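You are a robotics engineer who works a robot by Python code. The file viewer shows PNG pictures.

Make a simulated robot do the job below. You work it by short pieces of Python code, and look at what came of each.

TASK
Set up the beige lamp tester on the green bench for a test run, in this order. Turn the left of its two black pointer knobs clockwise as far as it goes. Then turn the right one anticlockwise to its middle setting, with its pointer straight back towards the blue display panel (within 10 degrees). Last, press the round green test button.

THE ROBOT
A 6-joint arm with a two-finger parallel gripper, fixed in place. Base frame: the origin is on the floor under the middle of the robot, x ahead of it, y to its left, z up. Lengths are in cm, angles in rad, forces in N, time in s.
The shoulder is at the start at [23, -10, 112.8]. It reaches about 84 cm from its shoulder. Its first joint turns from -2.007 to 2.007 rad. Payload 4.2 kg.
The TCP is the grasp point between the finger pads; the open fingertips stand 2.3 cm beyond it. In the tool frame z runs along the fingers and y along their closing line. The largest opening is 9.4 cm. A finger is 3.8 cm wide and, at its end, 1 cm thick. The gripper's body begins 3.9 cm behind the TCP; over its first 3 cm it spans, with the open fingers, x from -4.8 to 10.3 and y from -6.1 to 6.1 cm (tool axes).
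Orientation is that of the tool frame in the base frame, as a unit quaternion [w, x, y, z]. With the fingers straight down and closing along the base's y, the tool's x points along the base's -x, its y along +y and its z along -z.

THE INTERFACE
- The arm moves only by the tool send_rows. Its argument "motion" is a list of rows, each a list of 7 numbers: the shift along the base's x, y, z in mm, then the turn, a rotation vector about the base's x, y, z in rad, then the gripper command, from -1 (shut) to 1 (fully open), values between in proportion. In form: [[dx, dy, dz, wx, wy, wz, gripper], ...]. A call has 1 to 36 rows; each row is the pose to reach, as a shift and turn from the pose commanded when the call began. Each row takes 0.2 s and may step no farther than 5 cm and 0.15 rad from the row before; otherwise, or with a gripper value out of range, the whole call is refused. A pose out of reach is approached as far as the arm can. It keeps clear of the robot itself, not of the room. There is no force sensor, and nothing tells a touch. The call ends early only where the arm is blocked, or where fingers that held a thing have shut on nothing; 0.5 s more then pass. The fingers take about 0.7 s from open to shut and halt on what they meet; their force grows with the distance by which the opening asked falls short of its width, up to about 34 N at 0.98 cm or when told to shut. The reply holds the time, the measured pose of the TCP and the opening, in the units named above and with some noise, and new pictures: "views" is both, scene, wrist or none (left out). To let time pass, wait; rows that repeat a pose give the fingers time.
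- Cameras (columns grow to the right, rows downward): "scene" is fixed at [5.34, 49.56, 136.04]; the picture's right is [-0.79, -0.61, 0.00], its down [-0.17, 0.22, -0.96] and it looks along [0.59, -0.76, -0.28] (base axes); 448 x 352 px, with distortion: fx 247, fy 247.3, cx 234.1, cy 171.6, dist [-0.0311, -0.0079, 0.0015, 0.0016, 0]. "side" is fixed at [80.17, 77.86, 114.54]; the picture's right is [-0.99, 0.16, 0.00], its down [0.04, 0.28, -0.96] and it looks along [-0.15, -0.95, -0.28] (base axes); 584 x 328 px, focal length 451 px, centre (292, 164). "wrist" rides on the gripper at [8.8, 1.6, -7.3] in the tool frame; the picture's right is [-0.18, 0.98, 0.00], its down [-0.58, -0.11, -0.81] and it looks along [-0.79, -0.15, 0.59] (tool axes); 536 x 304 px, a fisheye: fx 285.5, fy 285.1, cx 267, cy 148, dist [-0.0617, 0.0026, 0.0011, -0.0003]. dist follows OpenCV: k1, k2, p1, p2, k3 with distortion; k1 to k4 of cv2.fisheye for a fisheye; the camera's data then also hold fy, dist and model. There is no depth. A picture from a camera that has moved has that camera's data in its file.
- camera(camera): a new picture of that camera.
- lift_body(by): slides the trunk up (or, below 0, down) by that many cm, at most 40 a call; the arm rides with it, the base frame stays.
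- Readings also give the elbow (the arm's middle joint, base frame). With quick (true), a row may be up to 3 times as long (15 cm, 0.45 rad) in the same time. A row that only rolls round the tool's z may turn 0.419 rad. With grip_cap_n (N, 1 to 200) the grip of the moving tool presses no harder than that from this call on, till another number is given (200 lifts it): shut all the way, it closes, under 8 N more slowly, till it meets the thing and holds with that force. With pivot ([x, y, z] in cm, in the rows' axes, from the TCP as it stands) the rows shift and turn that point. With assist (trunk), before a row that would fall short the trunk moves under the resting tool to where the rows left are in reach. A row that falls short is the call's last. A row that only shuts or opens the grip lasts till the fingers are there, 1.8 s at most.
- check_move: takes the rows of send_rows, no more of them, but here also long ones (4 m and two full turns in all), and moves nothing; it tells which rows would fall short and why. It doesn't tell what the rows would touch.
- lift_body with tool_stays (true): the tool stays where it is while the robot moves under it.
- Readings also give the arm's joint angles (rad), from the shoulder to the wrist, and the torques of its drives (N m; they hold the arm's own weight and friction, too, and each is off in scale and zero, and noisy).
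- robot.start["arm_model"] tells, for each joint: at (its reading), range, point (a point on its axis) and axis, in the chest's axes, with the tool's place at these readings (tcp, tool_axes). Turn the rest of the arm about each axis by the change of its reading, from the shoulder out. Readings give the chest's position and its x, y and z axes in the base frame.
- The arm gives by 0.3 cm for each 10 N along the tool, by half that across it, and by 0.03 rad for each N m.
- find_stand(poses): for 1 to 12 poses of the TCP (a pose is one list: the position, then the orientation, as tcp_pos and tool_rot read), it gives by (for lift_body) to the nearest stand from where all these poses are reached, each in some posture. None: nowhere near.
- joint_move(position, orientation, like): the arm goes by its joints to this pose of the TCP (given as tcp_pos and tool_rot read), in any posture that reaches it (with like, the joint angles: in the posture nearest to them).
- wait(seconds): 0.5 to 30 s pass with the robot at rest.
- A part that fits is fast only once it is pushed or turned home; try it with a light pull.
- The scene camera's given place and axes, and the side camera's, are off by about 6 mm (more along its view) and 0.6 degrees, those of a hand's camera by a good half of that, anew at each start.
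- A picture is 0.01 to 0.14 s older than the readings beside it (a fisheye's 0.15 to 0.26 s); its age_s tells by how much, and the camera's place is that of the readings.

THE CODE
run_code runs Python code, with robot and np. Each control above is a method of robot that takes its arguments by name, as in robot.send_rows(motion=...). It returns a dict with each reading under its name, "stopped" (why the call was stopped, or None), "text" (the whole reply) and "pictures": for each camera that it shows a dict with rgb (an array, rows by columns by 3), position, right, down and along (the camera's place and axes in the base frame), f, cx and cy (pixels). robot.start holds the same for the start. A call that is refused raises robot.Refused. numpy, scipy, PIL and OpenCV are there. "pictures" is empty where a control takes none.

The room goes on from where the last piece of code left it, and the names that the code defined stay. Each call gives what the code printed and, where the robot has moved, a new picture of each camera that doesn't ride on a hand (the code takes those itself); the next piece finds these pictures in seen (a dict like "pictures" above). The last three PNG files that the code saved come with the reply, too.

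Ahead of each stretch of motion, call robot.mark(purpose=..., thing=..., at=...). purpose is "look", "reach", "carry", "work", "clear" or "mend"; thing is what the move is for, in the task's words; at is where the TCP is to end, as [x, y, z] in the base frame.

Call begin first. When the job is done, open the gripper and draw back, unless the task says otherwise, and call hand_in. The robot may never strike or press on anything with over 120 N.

Request:
begin()

```text
The code runs in /workdir/runs/start0.
time: 0.0
tcp_pos: [49.23, 10.01, 108.88]
tool_rot: [0.0, 0.0, 1.0, 0.0]
finger_gap: 9.4
joint angles: [-0.651, 0.157, 0.0, 2.229, 0.0, 0.756, 0.651]
joint torques: [0.09, -11.02, -0.02, -5.92, 0.05, 0.06, 0.02]
elbow: [30.23, -4.56, 146.82]
trunk travel left (down, up): [-72.3, 26.7]
chest position: [23.03, 0.0, 112.81]
chest axes: [[1.0, 0.0, 0.0], [0.0, 1.0, 0.0], [0.0, 0.0, 1.0]]
at 0 s; pictures: scene, side
```

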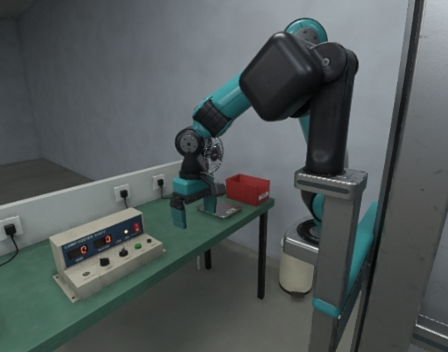

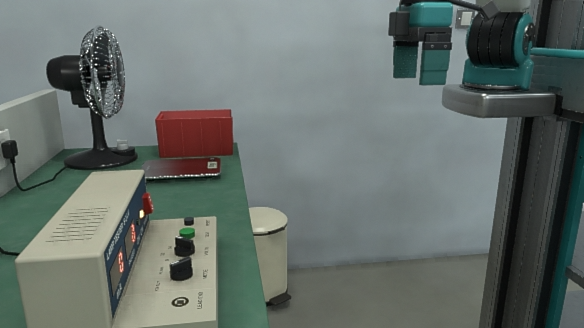

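```python
from PIL import Image
import cv2
print(robot.start.keys())
print(robot.start['arm_model'])
P={}
for c in ['scene','side','wrist']:
    r=robot.camera(camera=c)
    p=r['pictures'][c]; P[c]=p
    print(c,{k:v for k,v in p.items() if k!='rgb'})
def crop(p,box,s,name):
    im=Image.fromarray(np.asarray(p['rgb']).astype(np.uint8)).crop(box)
    im=im.resize((im.width*s,im.height*s),Image.BICUBIC); im.save(name)
crop(P['scene'],(40,195,180,310),8,'a.png')
crop(P['side'],(90,180,250,328),7,'b.png')
crop(P['wrist'],(0,0,536,304),2,'c.png')
```

```text
dict_keys(['stopped', 'text', 'time', 'tcp_pos', 'tool_rot', 'finger_gap', 'joint angles', 'joint torques', 'elbow', 'trunk travel left (down, up)', 'chest position', 'chest axes', 'pictures', 'arm_model'])
{'at': [-0.65083, 0.15656, 0.0, 2.22879, 0.0, 0.75625, 0.65083], 'range': [[-1.95477, 1.95477], [-0.31416, 2.70526], [0.0, 0.0], [0.03491, 2.56563], [-1.46608, 1.46608], [-2.00713, 2.00713], [-3.00197, 3.00197]], 'point': [[0.0, -10.0, -9.99], [0.0, -10.0, 0.01], [1.3, -9.0, 10.37], [7.2, -4.51, 33.99], [22.1, 6.84, 19.46], [26.25, 10.0, 13.93], [26.25, 10.0, 6.93]], 'axis': [[0.0, 0.0, -1.0], [-0.6059, 0.7955, -0.0001], [0.0, 0.0, 0.0], [-0.6059, 0.7955, -0.0001], [-0.5787, -0.4408, -0.6862], [-0.6059, 0.7955, 0.0], [0.0, 0.0, -1.0]], 'slides': [False, False, False, False, False, False, False], 'tcp': [26.25, 10.0, -3.77], 'tool_axes': [[-1.0, -0.0001, 0.0], [-0.0001, 1.0, 0.0], [0.0, 0.0, -1.0]]}
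scene {'position': array([  5.34,  49.56, 136.04]), 'right': array([-0.7905, -0.6125,  0.    ]), 'down': array([-0.1717,  0.2216, -0.9599]), 'along': array([ 0.5879, -0.7588, -0.2803]), 'f': 247.0, 'cx': 234.1, 'cy': 171.6, 'fy': 247.3, 'dist': array([-0.0311, -0.0079,  0.0015,  0.0016,  0.    ]), 'model': 'radial', 'age_s': 0.055}
side {'position': array([ 80.17,  77.86, 114.54]), 'right': array([-0.9878,  0.1556,  0.    ]), 'down': array([ 0.0442,  0.2804, -0.9589]), 'along': array([-0.1492, -0.9472, -0.2839]), 'f': 450.6, 'cx': 292.0, 'cy': 164.0, 'age_s': 0.039}
wrist {'position': array([ 40.4 ,  11.73, 116.21]), 'right': array([1.849e-01, 9.827e-01, 2.000e-04]), 'down': array([ 0.5811, -0.1095,  0.8064]), 'along': array([ 0.7926, -0.1489, -0.5913]), 'f': 285.5, 'cx': 267.0, 'cy': 148.0, 'fy': 285.1, 'dist': array([-0.0617,  0.0026,  0.0011, -0.0003]), 'model': 'fisheye', 'age_s': 0.187}
at 0 s; pictures: a.png, b.png, c.png
```

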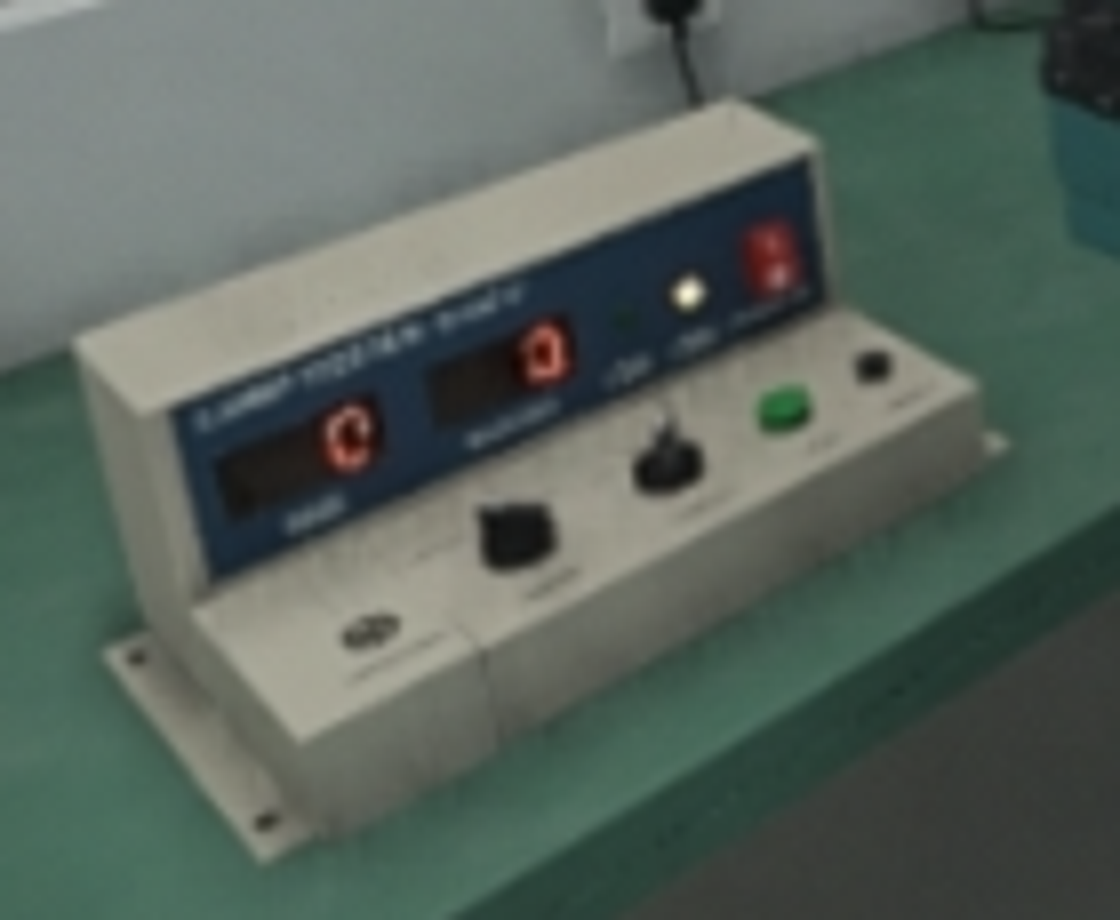

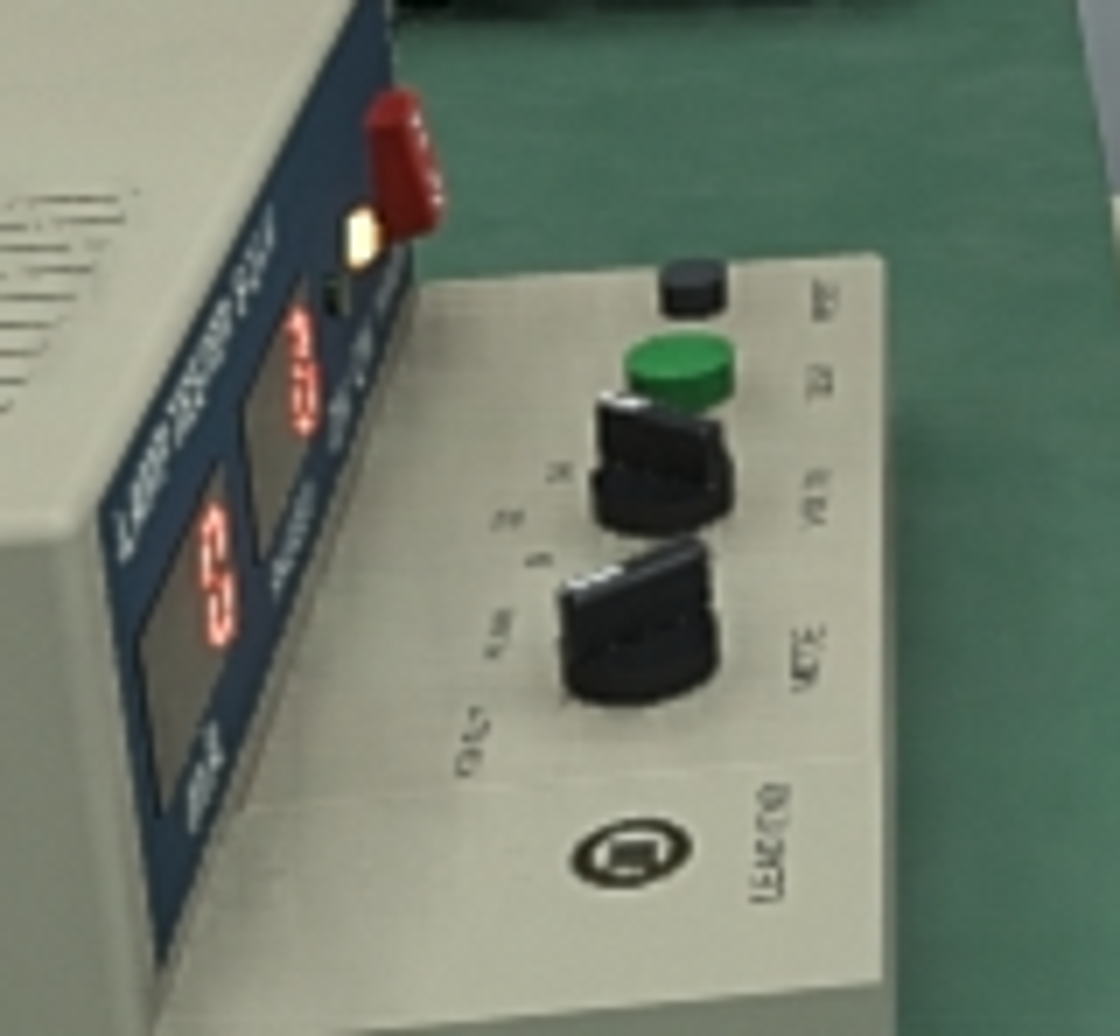

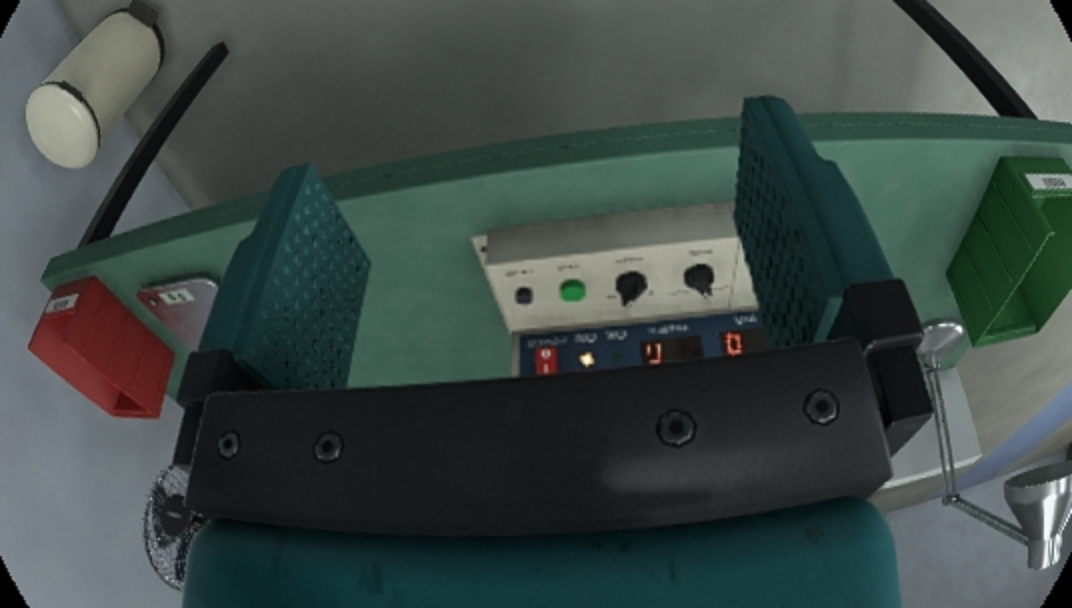

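```python
from scipy.spatial.transform import Rotation as Rot
from scipy.optimize import least_squares
def Kof(p): return np.array([[p['f'],0,p['cx']],[0,p.get('fy',p['f']),p['cy']],[0,0,1.]])
def Rof(p): return np.array([p['right'],p['down'],p['along']],float)
def ray(p,uv):
    uv=np.array(uv,float).reshape(1,1,2)
    if p.get('model')=='fisheye': n=cv2.fisheye.undistortPoints(uv,Kof(p),np.array(p['dist'],float))
    elif 'dist' in p: n=cv2.undistortPoints(uv,Kof(p),np.array(p['dist'],float))
    else: n=cv2.undistortPoints(uv,Kof(p),None)
    d=Rof(p).T@np.array([*n.ravel(),1]); return d/np.linalg.norm(d)
def proj(p,X):
    X=np.atleast_2d(np.array(X,float)); c=((X-p['position'])@Rof(p).T).reshape(-1,1,3)
    z=np.zeros(3)
    if p.get('model')=='fisheye': u,_=cv2.fisheye.projectPoints(c,z,z,Kof(p),np.array(p['dist'],float))
    else: u,_=cv2.projectPoints(c,z,z,Kof(p),np.array(p['dist'],float) if 'dist' in p else None)
    return u.reshape(-1,2)
def tri(obs):
    A=np.zeros((3,3));b=np.zeros(3)
    for p,uv in obs:
        d=ray(p,uv);M=np.eye(3)-np.outer(d,d);A+=M;b+=M@p['position']
    X=np.linalg.solve(A,b)
    return X,[np.round(proj(p,X)[0]-uv,1) for p,uv in obs]
def onz(p,uv,z):
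    d=ray(p,uv);return p['position']+d*(z-p['position'][2])/d[2]
def avg(c,n=8):
    ps=[robot.camera(camera=c)['pictures'][c] for i in range(n)]
    p=dict(ps[-1]);p['rgb']=np.mean([np.asarray(q['rgb'],float) for q in ps],0)
    for k in ['position','right','down','along']: p[k]=np.mean([q[k] for q in ps],0)
    return p
sc=lambda x,y:(40+x/8-.5,195+y/8-.5)
sd=lambda x,y:(90+x/7-.5,180+y/7-.5)
wr=lambda x,y:(x/2-.5,y/2-.5)
pts={'green':(sc(783,402),sd(680,353),wr(573,292)),
'reset':(sc(873,360),sd(693,270),wr(524,297)),
'Lknob':(sc(517,510),sd(635,566),wr(701,281)),
'Rknob':(sc(667,440),sd(660,413),wr(630,291)),
'deckFR':(sc(978,384),sd(882,256),wr(487,263)),
'deckFL':(sc(301,741),sd(886,980),None),
'deckBR':(sc(838,308),sd(418,286),wr(511,330)),
'topFL':(sc(138,415),sd(75,535),None),
}
for k,v in pts.items():
    obs=[(P[c],u) for c,u in zip(['scene','side','wrist'],v) if u is not None]
    X,e=tri(obs);print(k,X.round(2),e)
for c in P: P[c]=avg(c)
crop(P['wrist'],(225,90,395,200),7,'c.png')
crop(P['side'],(0,150,250,328),5,'b.png')
crop(P['scene'],(0,0,448,352),3,'a.png')
```

```text
green [86.53  6.71 82.09] [array([-0.6, -0.2]), array([2. , 2.2]), array([-1.2,  1.7])]
reset [86.52  1.66 82.04] [array([-0.6, -0.3]), array([2. , 2.4]), array([-1.2,  1.7])]
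Lknob [86.33 19.61 83.12] [array([-0.3,  0.1]), array([3.8, 4. ]), array([-1.2,  3.7])]
Rknob [86.44 12.48 83.07] [array([-0.2, -0.3]), array([2.8, 3.6]), array([-0.8,  2.7])]
deckFR [81.82 -1.13 80.99] [array([-0.7, -0. ]), array([1.9, 2. ]), array([-1.5,  2.1])]
deckFL [81.82 30.49 81.01] [array([ 0.2, -1. ]), array([1. , 2.1])]
deckBR [93.92 -1.21 80.96] [array([-0.1, -0.2]), array([1.2, 1.8]), array([-0.4,  1.4])]
topFL [93.96 30.56 90.56] [array([ 0. , -0.8]), array([1. , 2.1])]
at 0 s; pictures: c.png, b.png, a.png
```

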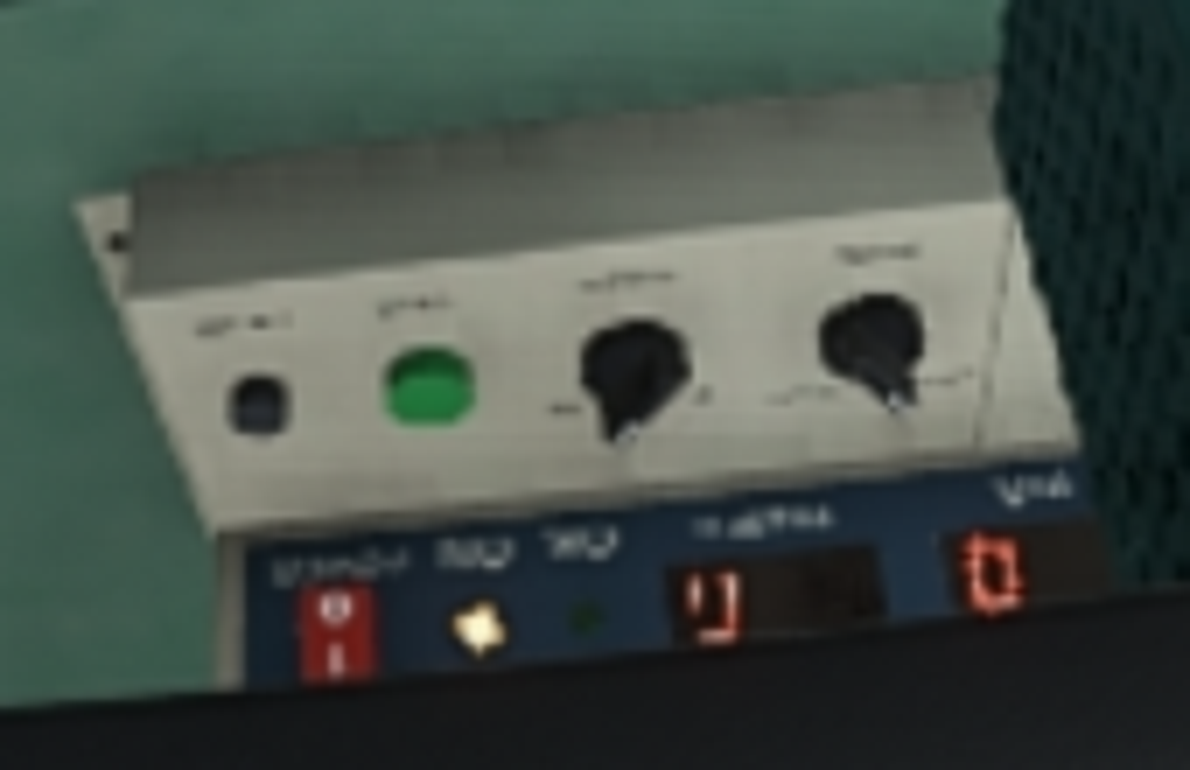

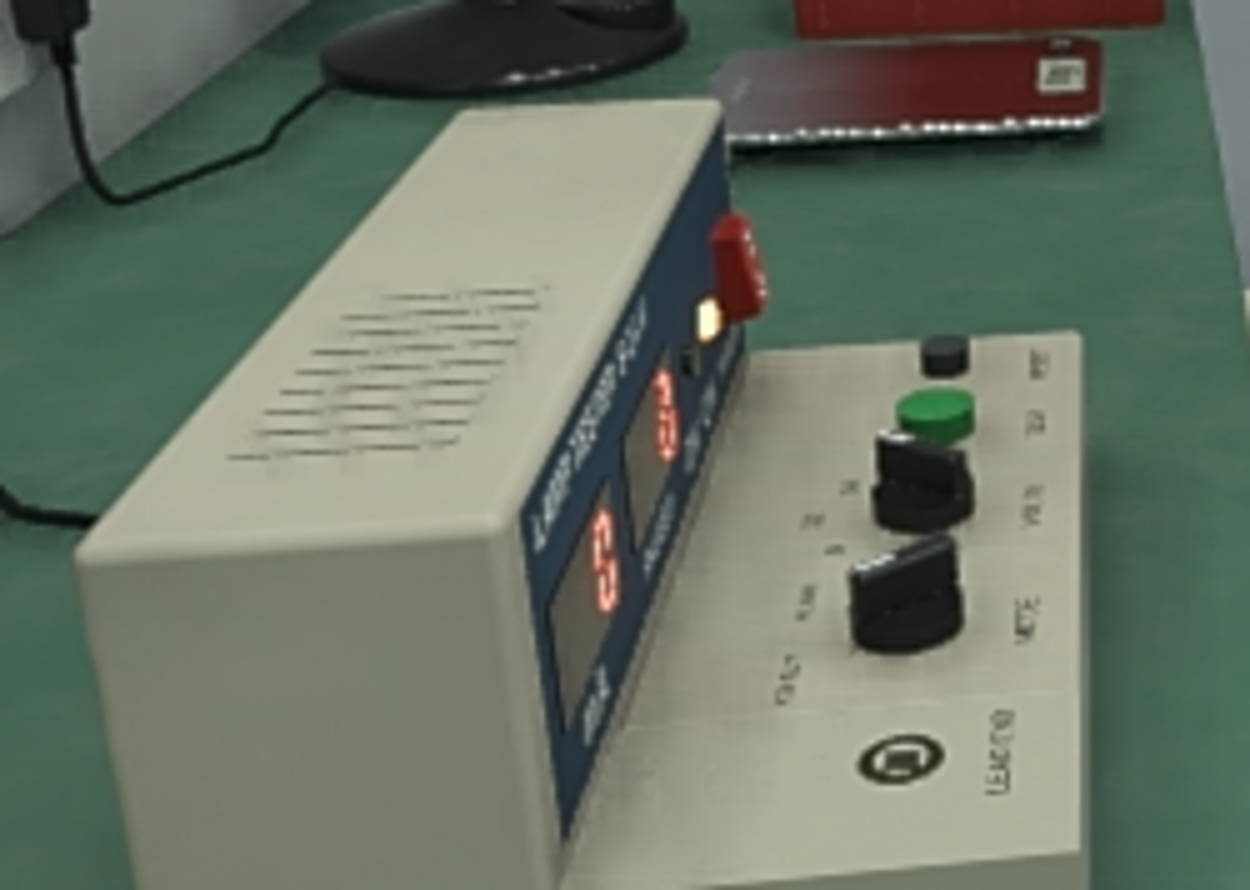

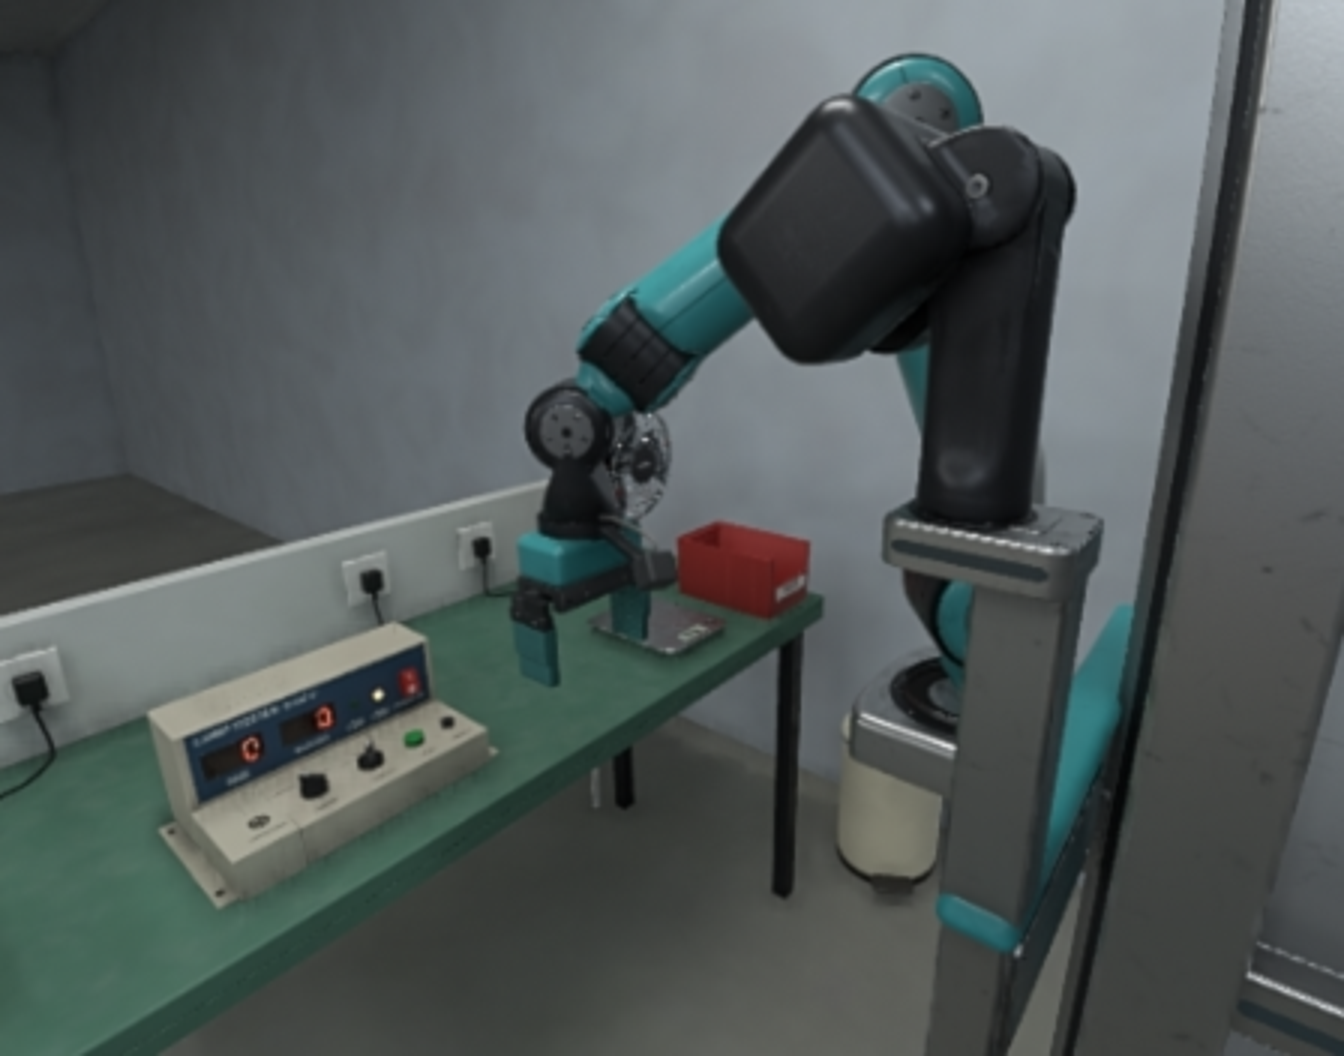

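```python
crop(P['side'],(370,0,500,100),9,'a.png')
crop(P['side'],(160,220,205,290),16,'b.png')
crop(P['scene'],(160,140,240,240),10,'c.png')
for n,a,b in [('L',sd(565,590),sd(703,541)),('R',sd(603,397),sd(716,428))]:
    for z in [82.8,83.2,83.6]:
        A=onz(P['side'],a,z);B=onz(P['side'],b,z);d=A-B
        print(n,z,((A+B)/2).round(2),np.linalg.norm(d).round(2),np.degrees(np.arctan2(d[1],d[0])).round(1))
R0=Rot.from_quat([0,1,0,0])
def ori(yaw,tilt=0): # yaw ccw from above (deg); tilt>0: hand leans toward robot
    return Rot.from_euler('z',yaw,degrees=True)*Rot.from_euler('y',-tilt,degrees=True)*R0
def wxyz(R): q=R.as_quat();return [q[3],q[0],q[1],q[2]]
print(ori(0,10).as_matrix().round(2))
for t in [0,10,15]:
    print(t,robot.find_stand(poses=[[86.4,19.6,84.3]+wxyz(ori(y,t)) for y in (35,0,-40)]+[[86.4,12.5,84.3]+wxyz(ori(y,t)) for y in (0,-45)]+[[86.4,19.6,92]+wxyz(ori(35,t))]))
```

```text
L 82.8 [87.01 17.72 82.8 ] 3.13 32.3
L 83.2 [86.92 18.48 83.2 ] 3.09 32.3
L 83.6 [86.84 19.24 83.6 ] 3.05 32.3
R 82.8 [87.04 10.52 82.8 ] 3.34 -37.4
R 83.2 [86.95 11.36 83.2 ] 3.3 -37.4
R 83.6 [86.86 12.21 83.6 ] 3.26 -37.4
[[-0.98  0.    0.17]
 [ 0.    1.    0.  ]
 [-0.17  0.   -0.98]]
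0 {'stopped': None, 'text': 'by: None', 'by': None, 'pictures': {}}
10 {'stopped': None, 'text': 'by: None', 'by': None, 'pictures': {}}
15 {'stopped': None, 'text': 'by: None', 'by': None, 'pictures': {}}
at 0 s; pictures: scene, side, a.png, b.png, c.png
```

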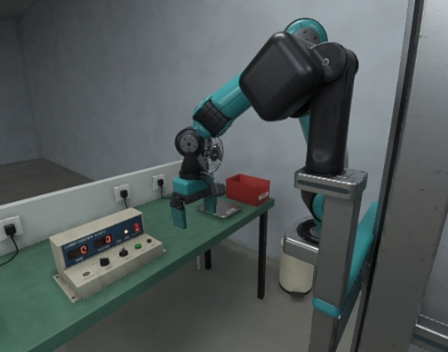

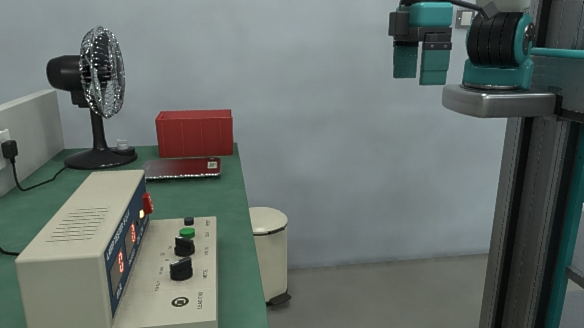

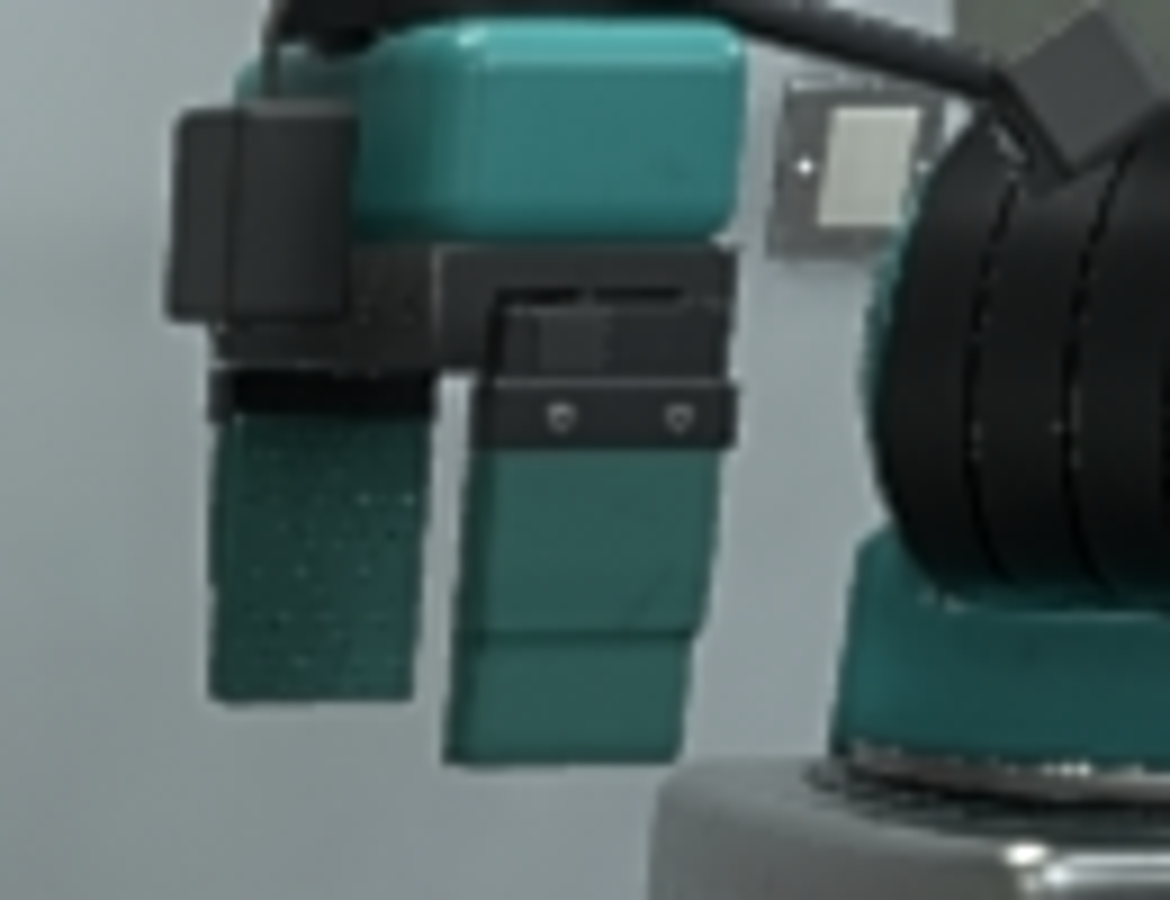

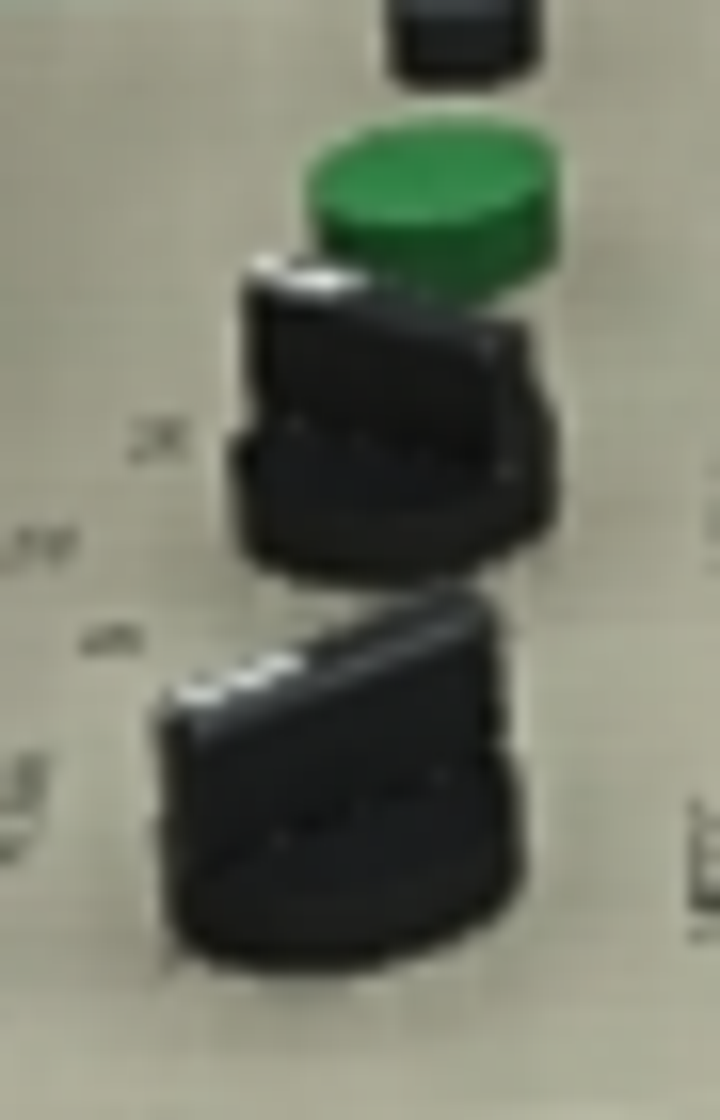

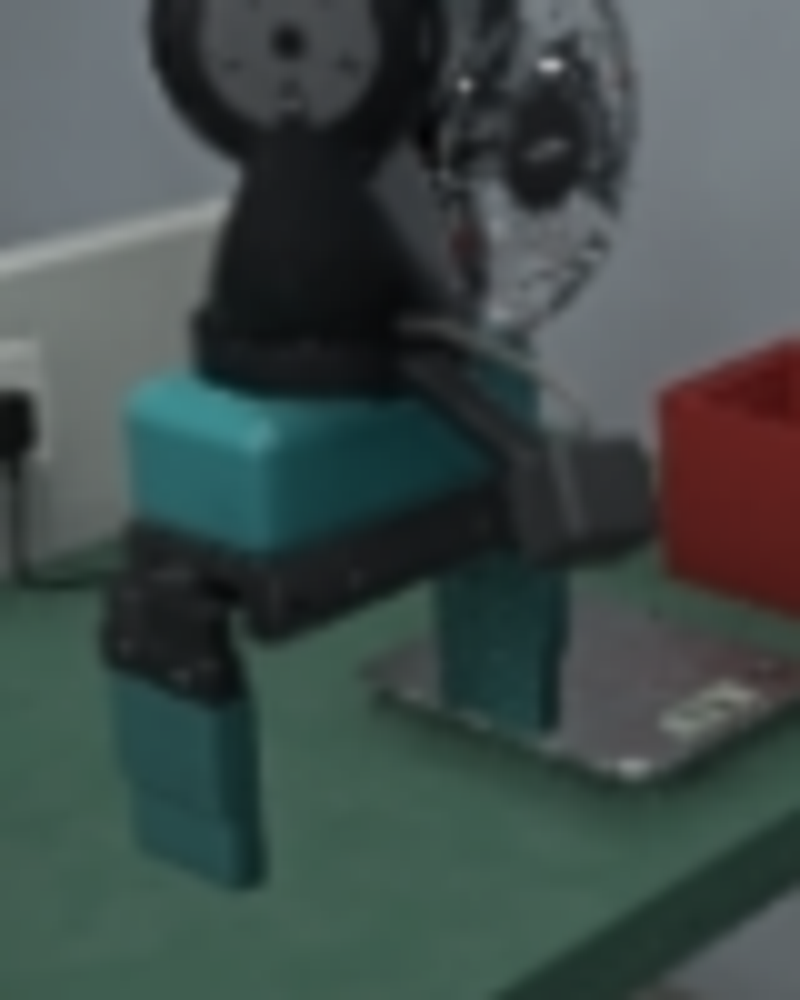

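```python
AM=robot.start['arm_model']
def fk(q,cz):
    R=Rot.from_matrix(np.array(AM['tool_axes']).T);p=np.array(AM['tcp'],float)
    for i in range(6,-1,-1):
        ax=np.array(AM['axis'][i]);
        if not ax.any(): continue
        r=Rot.from_rotvec(ax/np.linalg.norm(ax)*(q[i]-AM['at'][i]));o=np.array(AM['point'][i])
        p=o+r.apply(p-o);R=r*R
    return p+[23.03,0,cz],R
idx=[0,1,3,4,5,6]
def ik(p,R,cz):
    def f(x):
        q=np.zeros(7);q[idx]=x;a,b=fk(q,cz)
        return np.r_[a-p,30*(b*R.inv()).as_rotvec()]
    rg=np.array(AM['range'])[idx]
    s=least_squares(f,[-.4,1.2,.7,0,.8,.4],bounds=(rg[:,0],rg[:,1]))
    return s.x.round(2),round(np.linalg.norm(s.fun),2)
print('bench',tri([(P['scene'],sc(1008,443)),(P['wrist'],(225+75/7-.5,90+205/7-.5))]))
for t in [30,35,40,45]:
  for cz in [104,99]:
    print(t,cz,[ik(np.array([86.5,19.6,85.1]),ori(y,t),cz) for y in (32,-32,-42)])
for t in [30,35,40,45]:
    print(t,robot.find_stand(poses=[[86.5,19.6,85.1]+wxyz(ori(y,t)) for y in (35,0,-40)]+[[86.4,12.5,85.1]+wxyz(ori(y,t)) for y in (0,-45)]+[[86.4,19.6,89]+wxyz(ori(-38,t))])['text'])
```

```text
bench (array([81.81064874, -2.76290535, 76.80576629]), [array([-0.2, -0.2]), array([-0.2, -0.5])])
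30 104 [(array([-0.41,  1.16,  1.01, -0.08,  0.46, -0.09]), np.float64(0.0)), (array([-0.63,  1.45,  0.39,  0.81,  0.89,  0.44]), np.float64(1.44)), (array([-0.64,  1.44,  0.42,  0.87,  0.9 ,  0.56]), np.float64(3.08))]
30 99 [(array([-0.41,  1.07,  1.01, -0.09,  0.54, -0.09]), np.float64(0.0)), (array([-0.64,  1.36,  0.42,  0.86,  0.92,  0.38]), np.float64(1.67)), (array([-0.65,  1.35,  0.45,  0.92,  0.93,  0.5 ]), np.float64(3.34))]
35 104 [(array([-0.4 ,  1.13,  1.1 , -0.09,  0.31, -0.1 ]), np.float64(0.0)), (array([-0.66,  1.47,  0.39,  0.87,  0.81,  0.42]), np.float64(1.27)), (array([-0.67,  1.46,  0.41,  0.94,  0.82,  0.53]), np.float64(3.15))]
35 99 [(array([-0.4 ,  1.04,  1.11, -0.1 ,  0.38, -0.09]), np.float64(0.0)), (array([-0.66,  1.38,  0.41,  0.92,  0.84,  0.35]), np.float64(1.44)), (array([-0.67,  1.37,  0.44,  1.  ,  0.85,  0.46]), np.float64(3.35))]
40 104 [(array([-0.4 ,  1.11,  1.17, -0.1 ,  0.16, -0.11]), np.float64(0.0)), (array([-0.68,  1.49,  0.38,  0.93,  0.73,  0.4 ]), np.float64(1.15)), (array([-0.69,  1.48,  0.41,  1.01,  0.75,  0.5 ]), np.float64(3.25))]
40 99 [(array([-0.4 ,  1.02,  1.19, -0.11,  0.24, -0.1 ]), np.float64(0.0)), (array([-0.68,  1.4 ,  0.4 ,  0.98,  0.76,  0.33]), np.float64(1.24)), (array([-0.69,  1.39,  0.43,  1.06,  0.78,  0.43]), np.float64(3.38))]
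45 104 [(array([-0.39,  1.1 ,  1.24, -0.12,  0.02, -0.11]), np.float64(0.0)), (array([-0.7 ,  1.51,  0.37,  0.98,  0.64,  0.39]), np.float64(1.07)), (array([-0.71,  1.5 ,  0.4 ,  1.07,  0.67,  0.48]), np.float64(3.38))]
45 99 [(array([-0.39,  1.01,  1.26, -0.12,  0.1 , -0.11]), np.float64(0.0)), (array([-0.7 ,  1.42,  0.39,  1.03,  0.68,  0.32]), np.float64(1.07)), (array([-0.71,  1.41,  0.42,  1.11,  0.7 ,  0.41]), np.float64(3.42))]
30 by: None
35 by: None
40 by: None
45 by: None
at 0 s; pictures: scene, side
```

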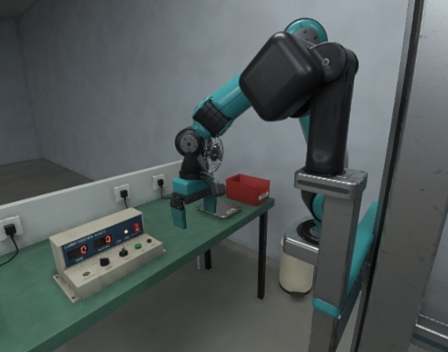

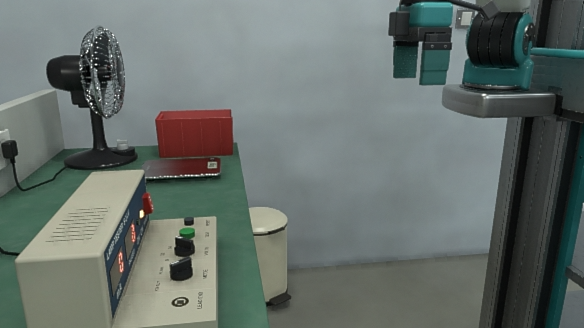

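```python
def ori(yaw,tilt=0,roll=0): # roll>0: fingers point toward knob-frame +y
    return Rot.from_euler('z',yaw,degrees=True)*Rot.from_euler('x',roll,degrees=True)*Rot.from_euler('y',-tilt,degrees=True)*R0
def tcp_for(K,yaw,t,roll,zlow,back=0):
    R=ori(yaw,t,roll)
    return np.array([K[0],K[1],zlow])-R.apply([1.9,0,2.3])-back*np.array([np.cos(np.radians(yaw)),np.sin(np.radians(yaw)),0]),R
for K,yaws in [((86.5,19.6),(-32,-38)),((86.5,12.5),(-40,))]:
 for yaw in yaws:
  for t,back in [(10,1.6),(15,1.4),(20,1.2),(25,1),(30,.7),(40,.2)]:
    out=[]
    for cz in [112.8,108,104,100]:
        for roll in range(0,30,1):
            q,e=ik(*tcp_for(K,yaw,t,roll,82.1,back),cz)
            if e<.02: break
        out.append((cz,roll,float(q[2]),float(q[3])))
    print(K[1],yaw,t,out)
```

```text
19.6 -32 10 [(112.8, 10, 0.31, 0.11), (108, 8, 0.31, 0.17), (104, 8, 0.41, 0.18), (100, 8, 0.4, 0.2)]
19.6 -32 15 [(112.8, 9, 0.43, 0.24), (108, 7, 0.41, 0.32), (104, 7, 0.47, 0.34), (100, 7, 0.44, 0.39)]
19.6 -32 20 [(112.8, 8, 0.46, 0.37), (108, 6, 0.42, 0.46), (104, 6, 0.48, 0.48), (100, 6, 0.42, 0.56)]
19.6 -32 25 [(112.8, 7, 0.45, 0.49), (108, 5, 0.33, 0.62), (104, 5, 0.44, 0.62), (100, 6, 0.54, 0.61)]
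19.6 -32 30 [(112.8, 7, 0.48, 0.57), (108, 5, 0.45, 0.66), (104, 5, 0.52, 0.68), (100, 5, 0.48, 0.74)]
19.6 -32 40 [(112.8, 7, 0.45, 0.74), (108, 5, 0.48, 0.8), (104, 4, 0.45, 0.86), (100, 4, 0.44, 0.91)]
19.6 -38 10 [(112.8, 11, 0.39, 0.13), (108, 9, 0.37, 0.19), (104, 9, 0.45, 0.2), (100, 9, 0.44, 0.23)]
19.6 -38 15 [(112.8, 10, 0.42, 0.28), (108, 8, 0.36, 0.37), (104, 8, 0.44, 0.39), (100, 8, 0.37, 0.47)]
19.6 -38 20 [(112.8, 9, 0.35, 0.44), (108, 8, 0.44, 0.47), (104, 8, 0.5, 0.5), (100, 8, 0.45, 0.57)]
19.6 -38 25 [(112.8, 9, 0.38, 0.54), (108, 8, 0.47, 0.58), (104, 8, 0.53, 0.6), (100, 8, 0.48, 0.67)]
19.6 -38 30 [(112.8, 10, 0.49, 0.6), (108, 8, 0.45, 0.68), (104, 8, 0.52, 0.7), (100, 8, 0.47, 0.77)]
19.6 -38 40 [(112.8, 11, 0.37, 0.79), (108, 9, 0.41, 0.85), (104, 9, 0.54, 0.84), (100, 9, 0.55, 0.88)]
12.5 -40 10 [(112.8, 3, 0.46, 0.26), (108, 1, 0.37, 0.38), (104, 1, 0.43, 0.42), (100, 2, 0.52, 0.39)]
12.5 -40 15 [(112.8, 2, 0.47, 0.4), (108, 1, 0.51, 0.46), (104, 1, 0.53, 0.5), (100, 2, 0.59, 0.5)]
12.5 -40 20 [(112.8, 1, 0.43, 0.55), (108, 0, 0.45, 0.63), (104, 0, 0.45, 0.69), (100, 1, 0.55, 0.68)]
12.5 -40 25 [(112.8, 1, 0.5, 0.62), (108, 0, 0.53, 0.69), (104, 0, 0.56, 0.73), (100, 1, 0.62, 0.73)]
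12.5 -40 30 [(112.8, 1, 0.51, 0.7), (108, 0, 0.56, 0.75), (104, 0, 0.6, 0.79), (100, 0, 0.54, 0.87)]
12.5 -40 40 [(112.8, 1, 0.46, 0.87), (108, 0, 0.58, 0.89), (104, 0, 0.64, 0.91), (100, 0, 0.64, 0.95)]
at 0 s; pictures: none, as the robot has not moved
```

```python
w0=P['wrist'];t0=np.array(robot.start['tcp_pos'])
camR=R0.inv().as_matrix()@Rof(w0).T; camp=R0.inv().apply(w0['position']-t0)
print(camp,camR)
def wcam(p,R):
    c=dict(w0);M=R.as_matrix()@camR
    c['position']=np.array(p)+R.apply(camp);c['right'],c['down'],c['along']=M.T
    return c
for p,y,t in [([81,17,92],22,12),([80,16.5,91.5],20,12),([81,17,91],25,13)]:
    c=wcam(p,ori(y,t));print(proj(c,[[86.5,19.6,83.2],[85,19.6,81],[86.5,12.5,83.2],[85,12.5,81],[86.5,6.7,82],[93.9,12,81]]).round().tolist())
for g in (3.5,5): print(g,proj(w0,t0+R0.apply([[x,y,2.3] for x in(1.9,-1.9) for y in (g/2,-g/2)])).round().tolist())
for yaw,roll in [(32,0),(15,0),(0,0),(0,2),(-15,4),(-30,8),(-38,10),(-45,11)]:
    print(yaw,roll,[ik(*tcp_for((86.5,19.6),yaw,t,roll,82.1,1.5),104) for t in (15,18)])
print(robot.find_stand(poses=[list(tcp_for((86.5,19.6),y,16,r,82.1,1.5)[0])+wxyz(ori(y,16,r)) for y,r in [(32,0),(15,0),(0,2),(-15,5),(-30,8),(-38,10)]])['text'])
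print(robot.camera(camera='wrist')['text'])
```

```text
[ 8.83  1.72 -7.33] [[-1.849e-01 -5.811e-01 -7.926e-01]
 [ 9.827e-01 -1.095e-01 -1.489e-01]
 [-2.000e-04 -8.064e-01  5.913e-01]]
[[281.0, 65.0], [284.0, 32.0], [186.0, 58.0], [190.0, 24.0], [118.0, 47.0], [186.0, 92.0]]
[[288.0, 79.0], [290.0, 45.0], [195.0, 73.0], [198.0, 39.0], [127.0, 62.0], [195.0, 103.0]]
[[277.0, 74.0], [281.0, 39.0], [179.0, 64.0], [184.0, 28.0], [109.0, 50.0], [177.0, 96.0]]
3.5 [[299.0, 57.0], [217.0, 70.0], [307.0, 118.0], [239.0, 126.0]]
5 [[317.0, 55.0], [201.0, 73.0], [322.0, 116.0], [226.0, 128.0]]
32 0 [(array([-0.42,  1.33,  0.59, -0.06,  0.97, -0.08]), np.float64(0.0)), (array([-0.42,  1.26,  0.73, -0.06,  0.83, -0.09]), np.float64(0.0))]
15 0 [(array([-0.46,  1.33,  0.58,  0.09,  0.97,  0.12]), np.float64(0.0)), (array([-0.46,  1.27,  0.72,  0.09,  0.84,  0.12]), np.float64(0.0))]
0 0 [(array([-0.5 ,  1.38,  0.47,  0.25,  1.05,  0.27]), np.float64(0.0)), (array([-0.5 ,  1.31,  0.64,  0.24,  0.91,  0.29]), np.float64(0.0))]
0 2 [(array([-0.48,  1.34,  0.55,  0.16,  0.99,  0.33]), np.float64(0.0)), (array([-0.49,  1.28,  0.69,  0.18,  0.87,  0.34]), np.float64(0.0))]
-15 4 [(array([-0.5 ,  1.36,  0.51,  0.25,  1.01,  0.54]), np.float64(0.0)), (array([-0.51,  1.31,  0.64,  0.27,  0.9 ,  0.54]), np.float64(0.0))]
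-30 8 [(array([-0.5 ,  1.33,  0.59,  0.27,  0.95,  0.81]), np.float64(0.0)), (array([-0.52,  1.31,  0.65,  0.32,  0.88,  0.79]), np.float64(0.0))]
-38 10 [(array([-0.51,  1.32,  0.61,  0.29,  0.93,  0.94]), np.float64(0.0)), (array([-0.54,  1.31,  0.65,  0.36,  0.87,  0.91]), np.float64(0.0))]
-45 11 [(array([-0.53,  1.34,  0.58,  0.35,  0.94,  1.02]), np.float64(0.0)), (array([-0.55,  1.34,  0.59,  0.43,  0.91,  0.98]), np.float64(0.0))]
by: None
taken
at 0 s; pictures: scene, side
```

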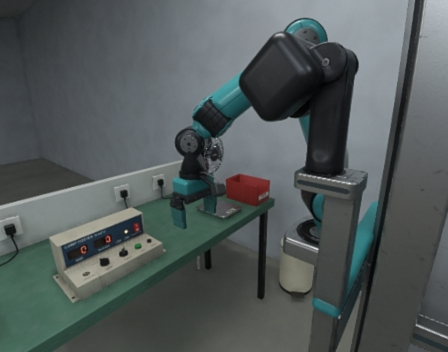

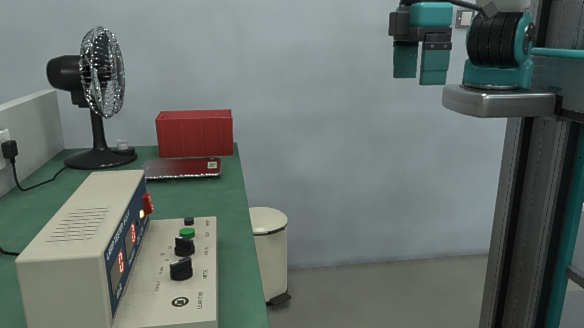

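```python
for y,t,r in [(32,16,0),(32,20,0),(32,25,0),(32,30,0),(0,20,2),(0,25,2),(0,30,2),(-35,20,10),(-35,25,10),(-35,25,13),(-35,25,16),(-35,20,20)]:
    p,R=tcp_for((86.5,19.6),y,t,r,82.1,1.3)
    print(y,t,r,ik(p,R,104)[0],robot.find_stand(poses=[list(p)+wxyz(R)])['text'])
    print('    ',robot.check_move(motion=[list((p-t0)*10)+list((R*R0.inv()).as_rotvec())+[0]])['text'])
```

```text
32 16 0 [-0.42  1.32  0.61 -0.06  0.93 -0.08] by: None
     every row is in reach
32 20 0 [-0.42  1.24  0.79 -0.07  0.77 -0.09] by: None
     every row is in reach
32 25 0 [-0.41  1.18  0.94 -0.07  0.59 -0.09] by: -10.0
     every row is in reach
32 30 0 [-0.41  1.13  1.07 -0.08  0.42 -0.1 ] by: -10.0
     every row is in reach
0 20 2 [-0.49  1.26  0.74  0.19  0.8   0.34] by: None
     every row is in reach
0 25 2 [-0.51  1.2   0.89  0.22  0.64  0.35] by: -10.0
     every row is in reach
0 30 2 [-0.53  1.16  1.    0.26  0.48  0.36] by: -10.0
     every row is in reach
-35 20 10 [-0.54  1.29  0.7   0.37  0.82  0.87] by: None
     every row is in reach
-35 25 10 [-0.57  1.28  0.75  0.46  0.73  0.84] by: None
     every row is in reach
-35 25 13 [-0.56  1.23  0.86  0.4   0.64  0.92] by: -10.0
     every row is in reach
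-35 25 16 [-0.55  1.19  0.95  0.34  0.55  0.97] by: -10.0
     every row is in reach
-35 20 20 [-0.49  1.16  1.01  0.19  0.5   1.04] by: -10.0
     every row is in reach
at 0 s; pictures: scene, side
```

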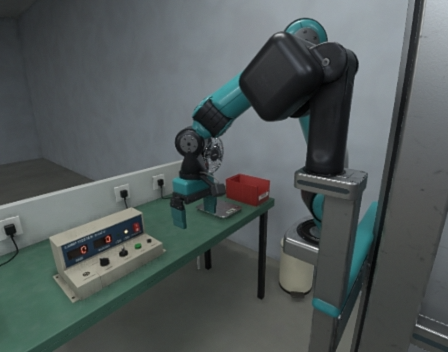

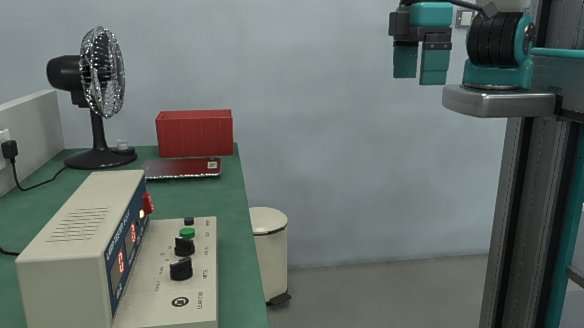

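```python
from scipy.spatial.transform import Slerp
def Rq(q): return Rot.from_quat([q[1],q[2],q[3],q[0]])
G=lambda gap: float(np.clip(gap/9.4*2-1,-1,1))
S={}
def mk(poses): return [list(map(float,(np.array(p)-S['p'])*10))+list(map(float,(R*S['R'].inv()).as_rotvec()))+[G(g)] for p,R,g in poses]
def yrt(R):
    a=(R*R0.inv()).as_euler('ZXY',degrees=True);return np.round([a[0],-a[2],a[1]],2)
def send(poses,**k):
    r=robot.send_rows(motion=mk(poses),**k)
    S['p'],S['R'],S['g']=np.array(poses[-1][0],float),poses[-1][1],poses[-1][2];S['r']=r
    print(r['text']);print('stopped',r['stopped'],'cmd',S['p'].round(2),yrt(S['R']),'meas',yrt(Rq(r['tool_rot'])))
    return r
def ease(n): 
    u=np.arange(1,n+1)/n;return .5-.5*np.cos(np.pi*u)
def path(p,R,g,n,via=()):
    C=[S['p']]+[np.array(v,float) for v in via]+[np.array(p,float)]
    sl=Slerp([0,1],Rot.concatenate([S['R'],R]));out=[]
    for s in ease(n):
        c=C
        while len(c)>1: c=[a*(1-s)+b*s for a,b in zip(c,c[1:])]
        out.append((c[0],sl(min(s,1)),S['g']+(g-S['g'])*s))
    return out
robot.mark(purpose='reach',thing='left black pointer knob',at=[86.4,19.6,84.8])
r=robot.lift_body(by=-9);print(r['text'])
S.update(p=np.array(r['tcp_pos']),R=R0,g=9.4)
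ps=path([80.5,16.8,91.3],ori(24,14),3.6,13,via=[[68,12,99]])
print(robot.check_move(motion=mk(ps))['text'])
r=send(ps)
W1=avg('wrist');r1=r
crop(W1,(0,0,536,304),2,'a.png');crop(W1,(110,0,350,150),5,'b.png')
D1=avg('side');C1=avg('scene');crop(D1,(120,100,320,328),5,'c.png')
```

```text
time: 1.6
tcp_pos: [49.21, 9.97, 99.96]
tool_rot: [0.0, 0.0, 1.0, 0.0]
finger_gap: 9.4
joint angles: [-0.651, 0.155, 0.0, 2.227, 0.0, 0.757, 0.651]
joint torques: [-0.04, -10.63, -0.04, -5.55, 0.05, -0.01, 0.02]
elbow: [30.33, -4.52, 137.57]
trunk travel left (down, up): [-63.3, 35.7]
chest position: [22.96, -0.0, 103.82]
chest axes: [[1.0, 0.0, -0.0001], [0.0, 1.0, 0.0], [0.0001, 0.0, 1.0]]
every row is in reach
time: 4.6
tcp_pos: [80.58, 16.79, 91.49]
tool_rot: [0.119, -0.205, 0.971, 0.025]
finger_gap: 3.58
joint angles: [-0.438, 0.949, 0.0, 1.148, 0.009, 0.801, 0.014]
joint torques: [-0.19, -24.17, -0.15, -7.01, 0.03, -0.31, 0.03]
elbow: [50.53, 3.01, 120.98]
joints allow a turn about the tool's z of: [2.967, -2.967]
trunk travel left (down, up): [-63.3, 35.7]
chest position: [22.96, -0.0, 103.82]
chest axes: [[1.0, 0.0, -0.0001], [0.0, 1.0, 0.0], [0.0001, 0.0, 1.0]]
stopped None cmd [80.5 16.8 91.3] [24. 14.  0.] meas [ 2.384e+01  1.397e+01 -1.000e-02]
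at 5 s; pictures: scene, side, a.png, b.png, c.png
```

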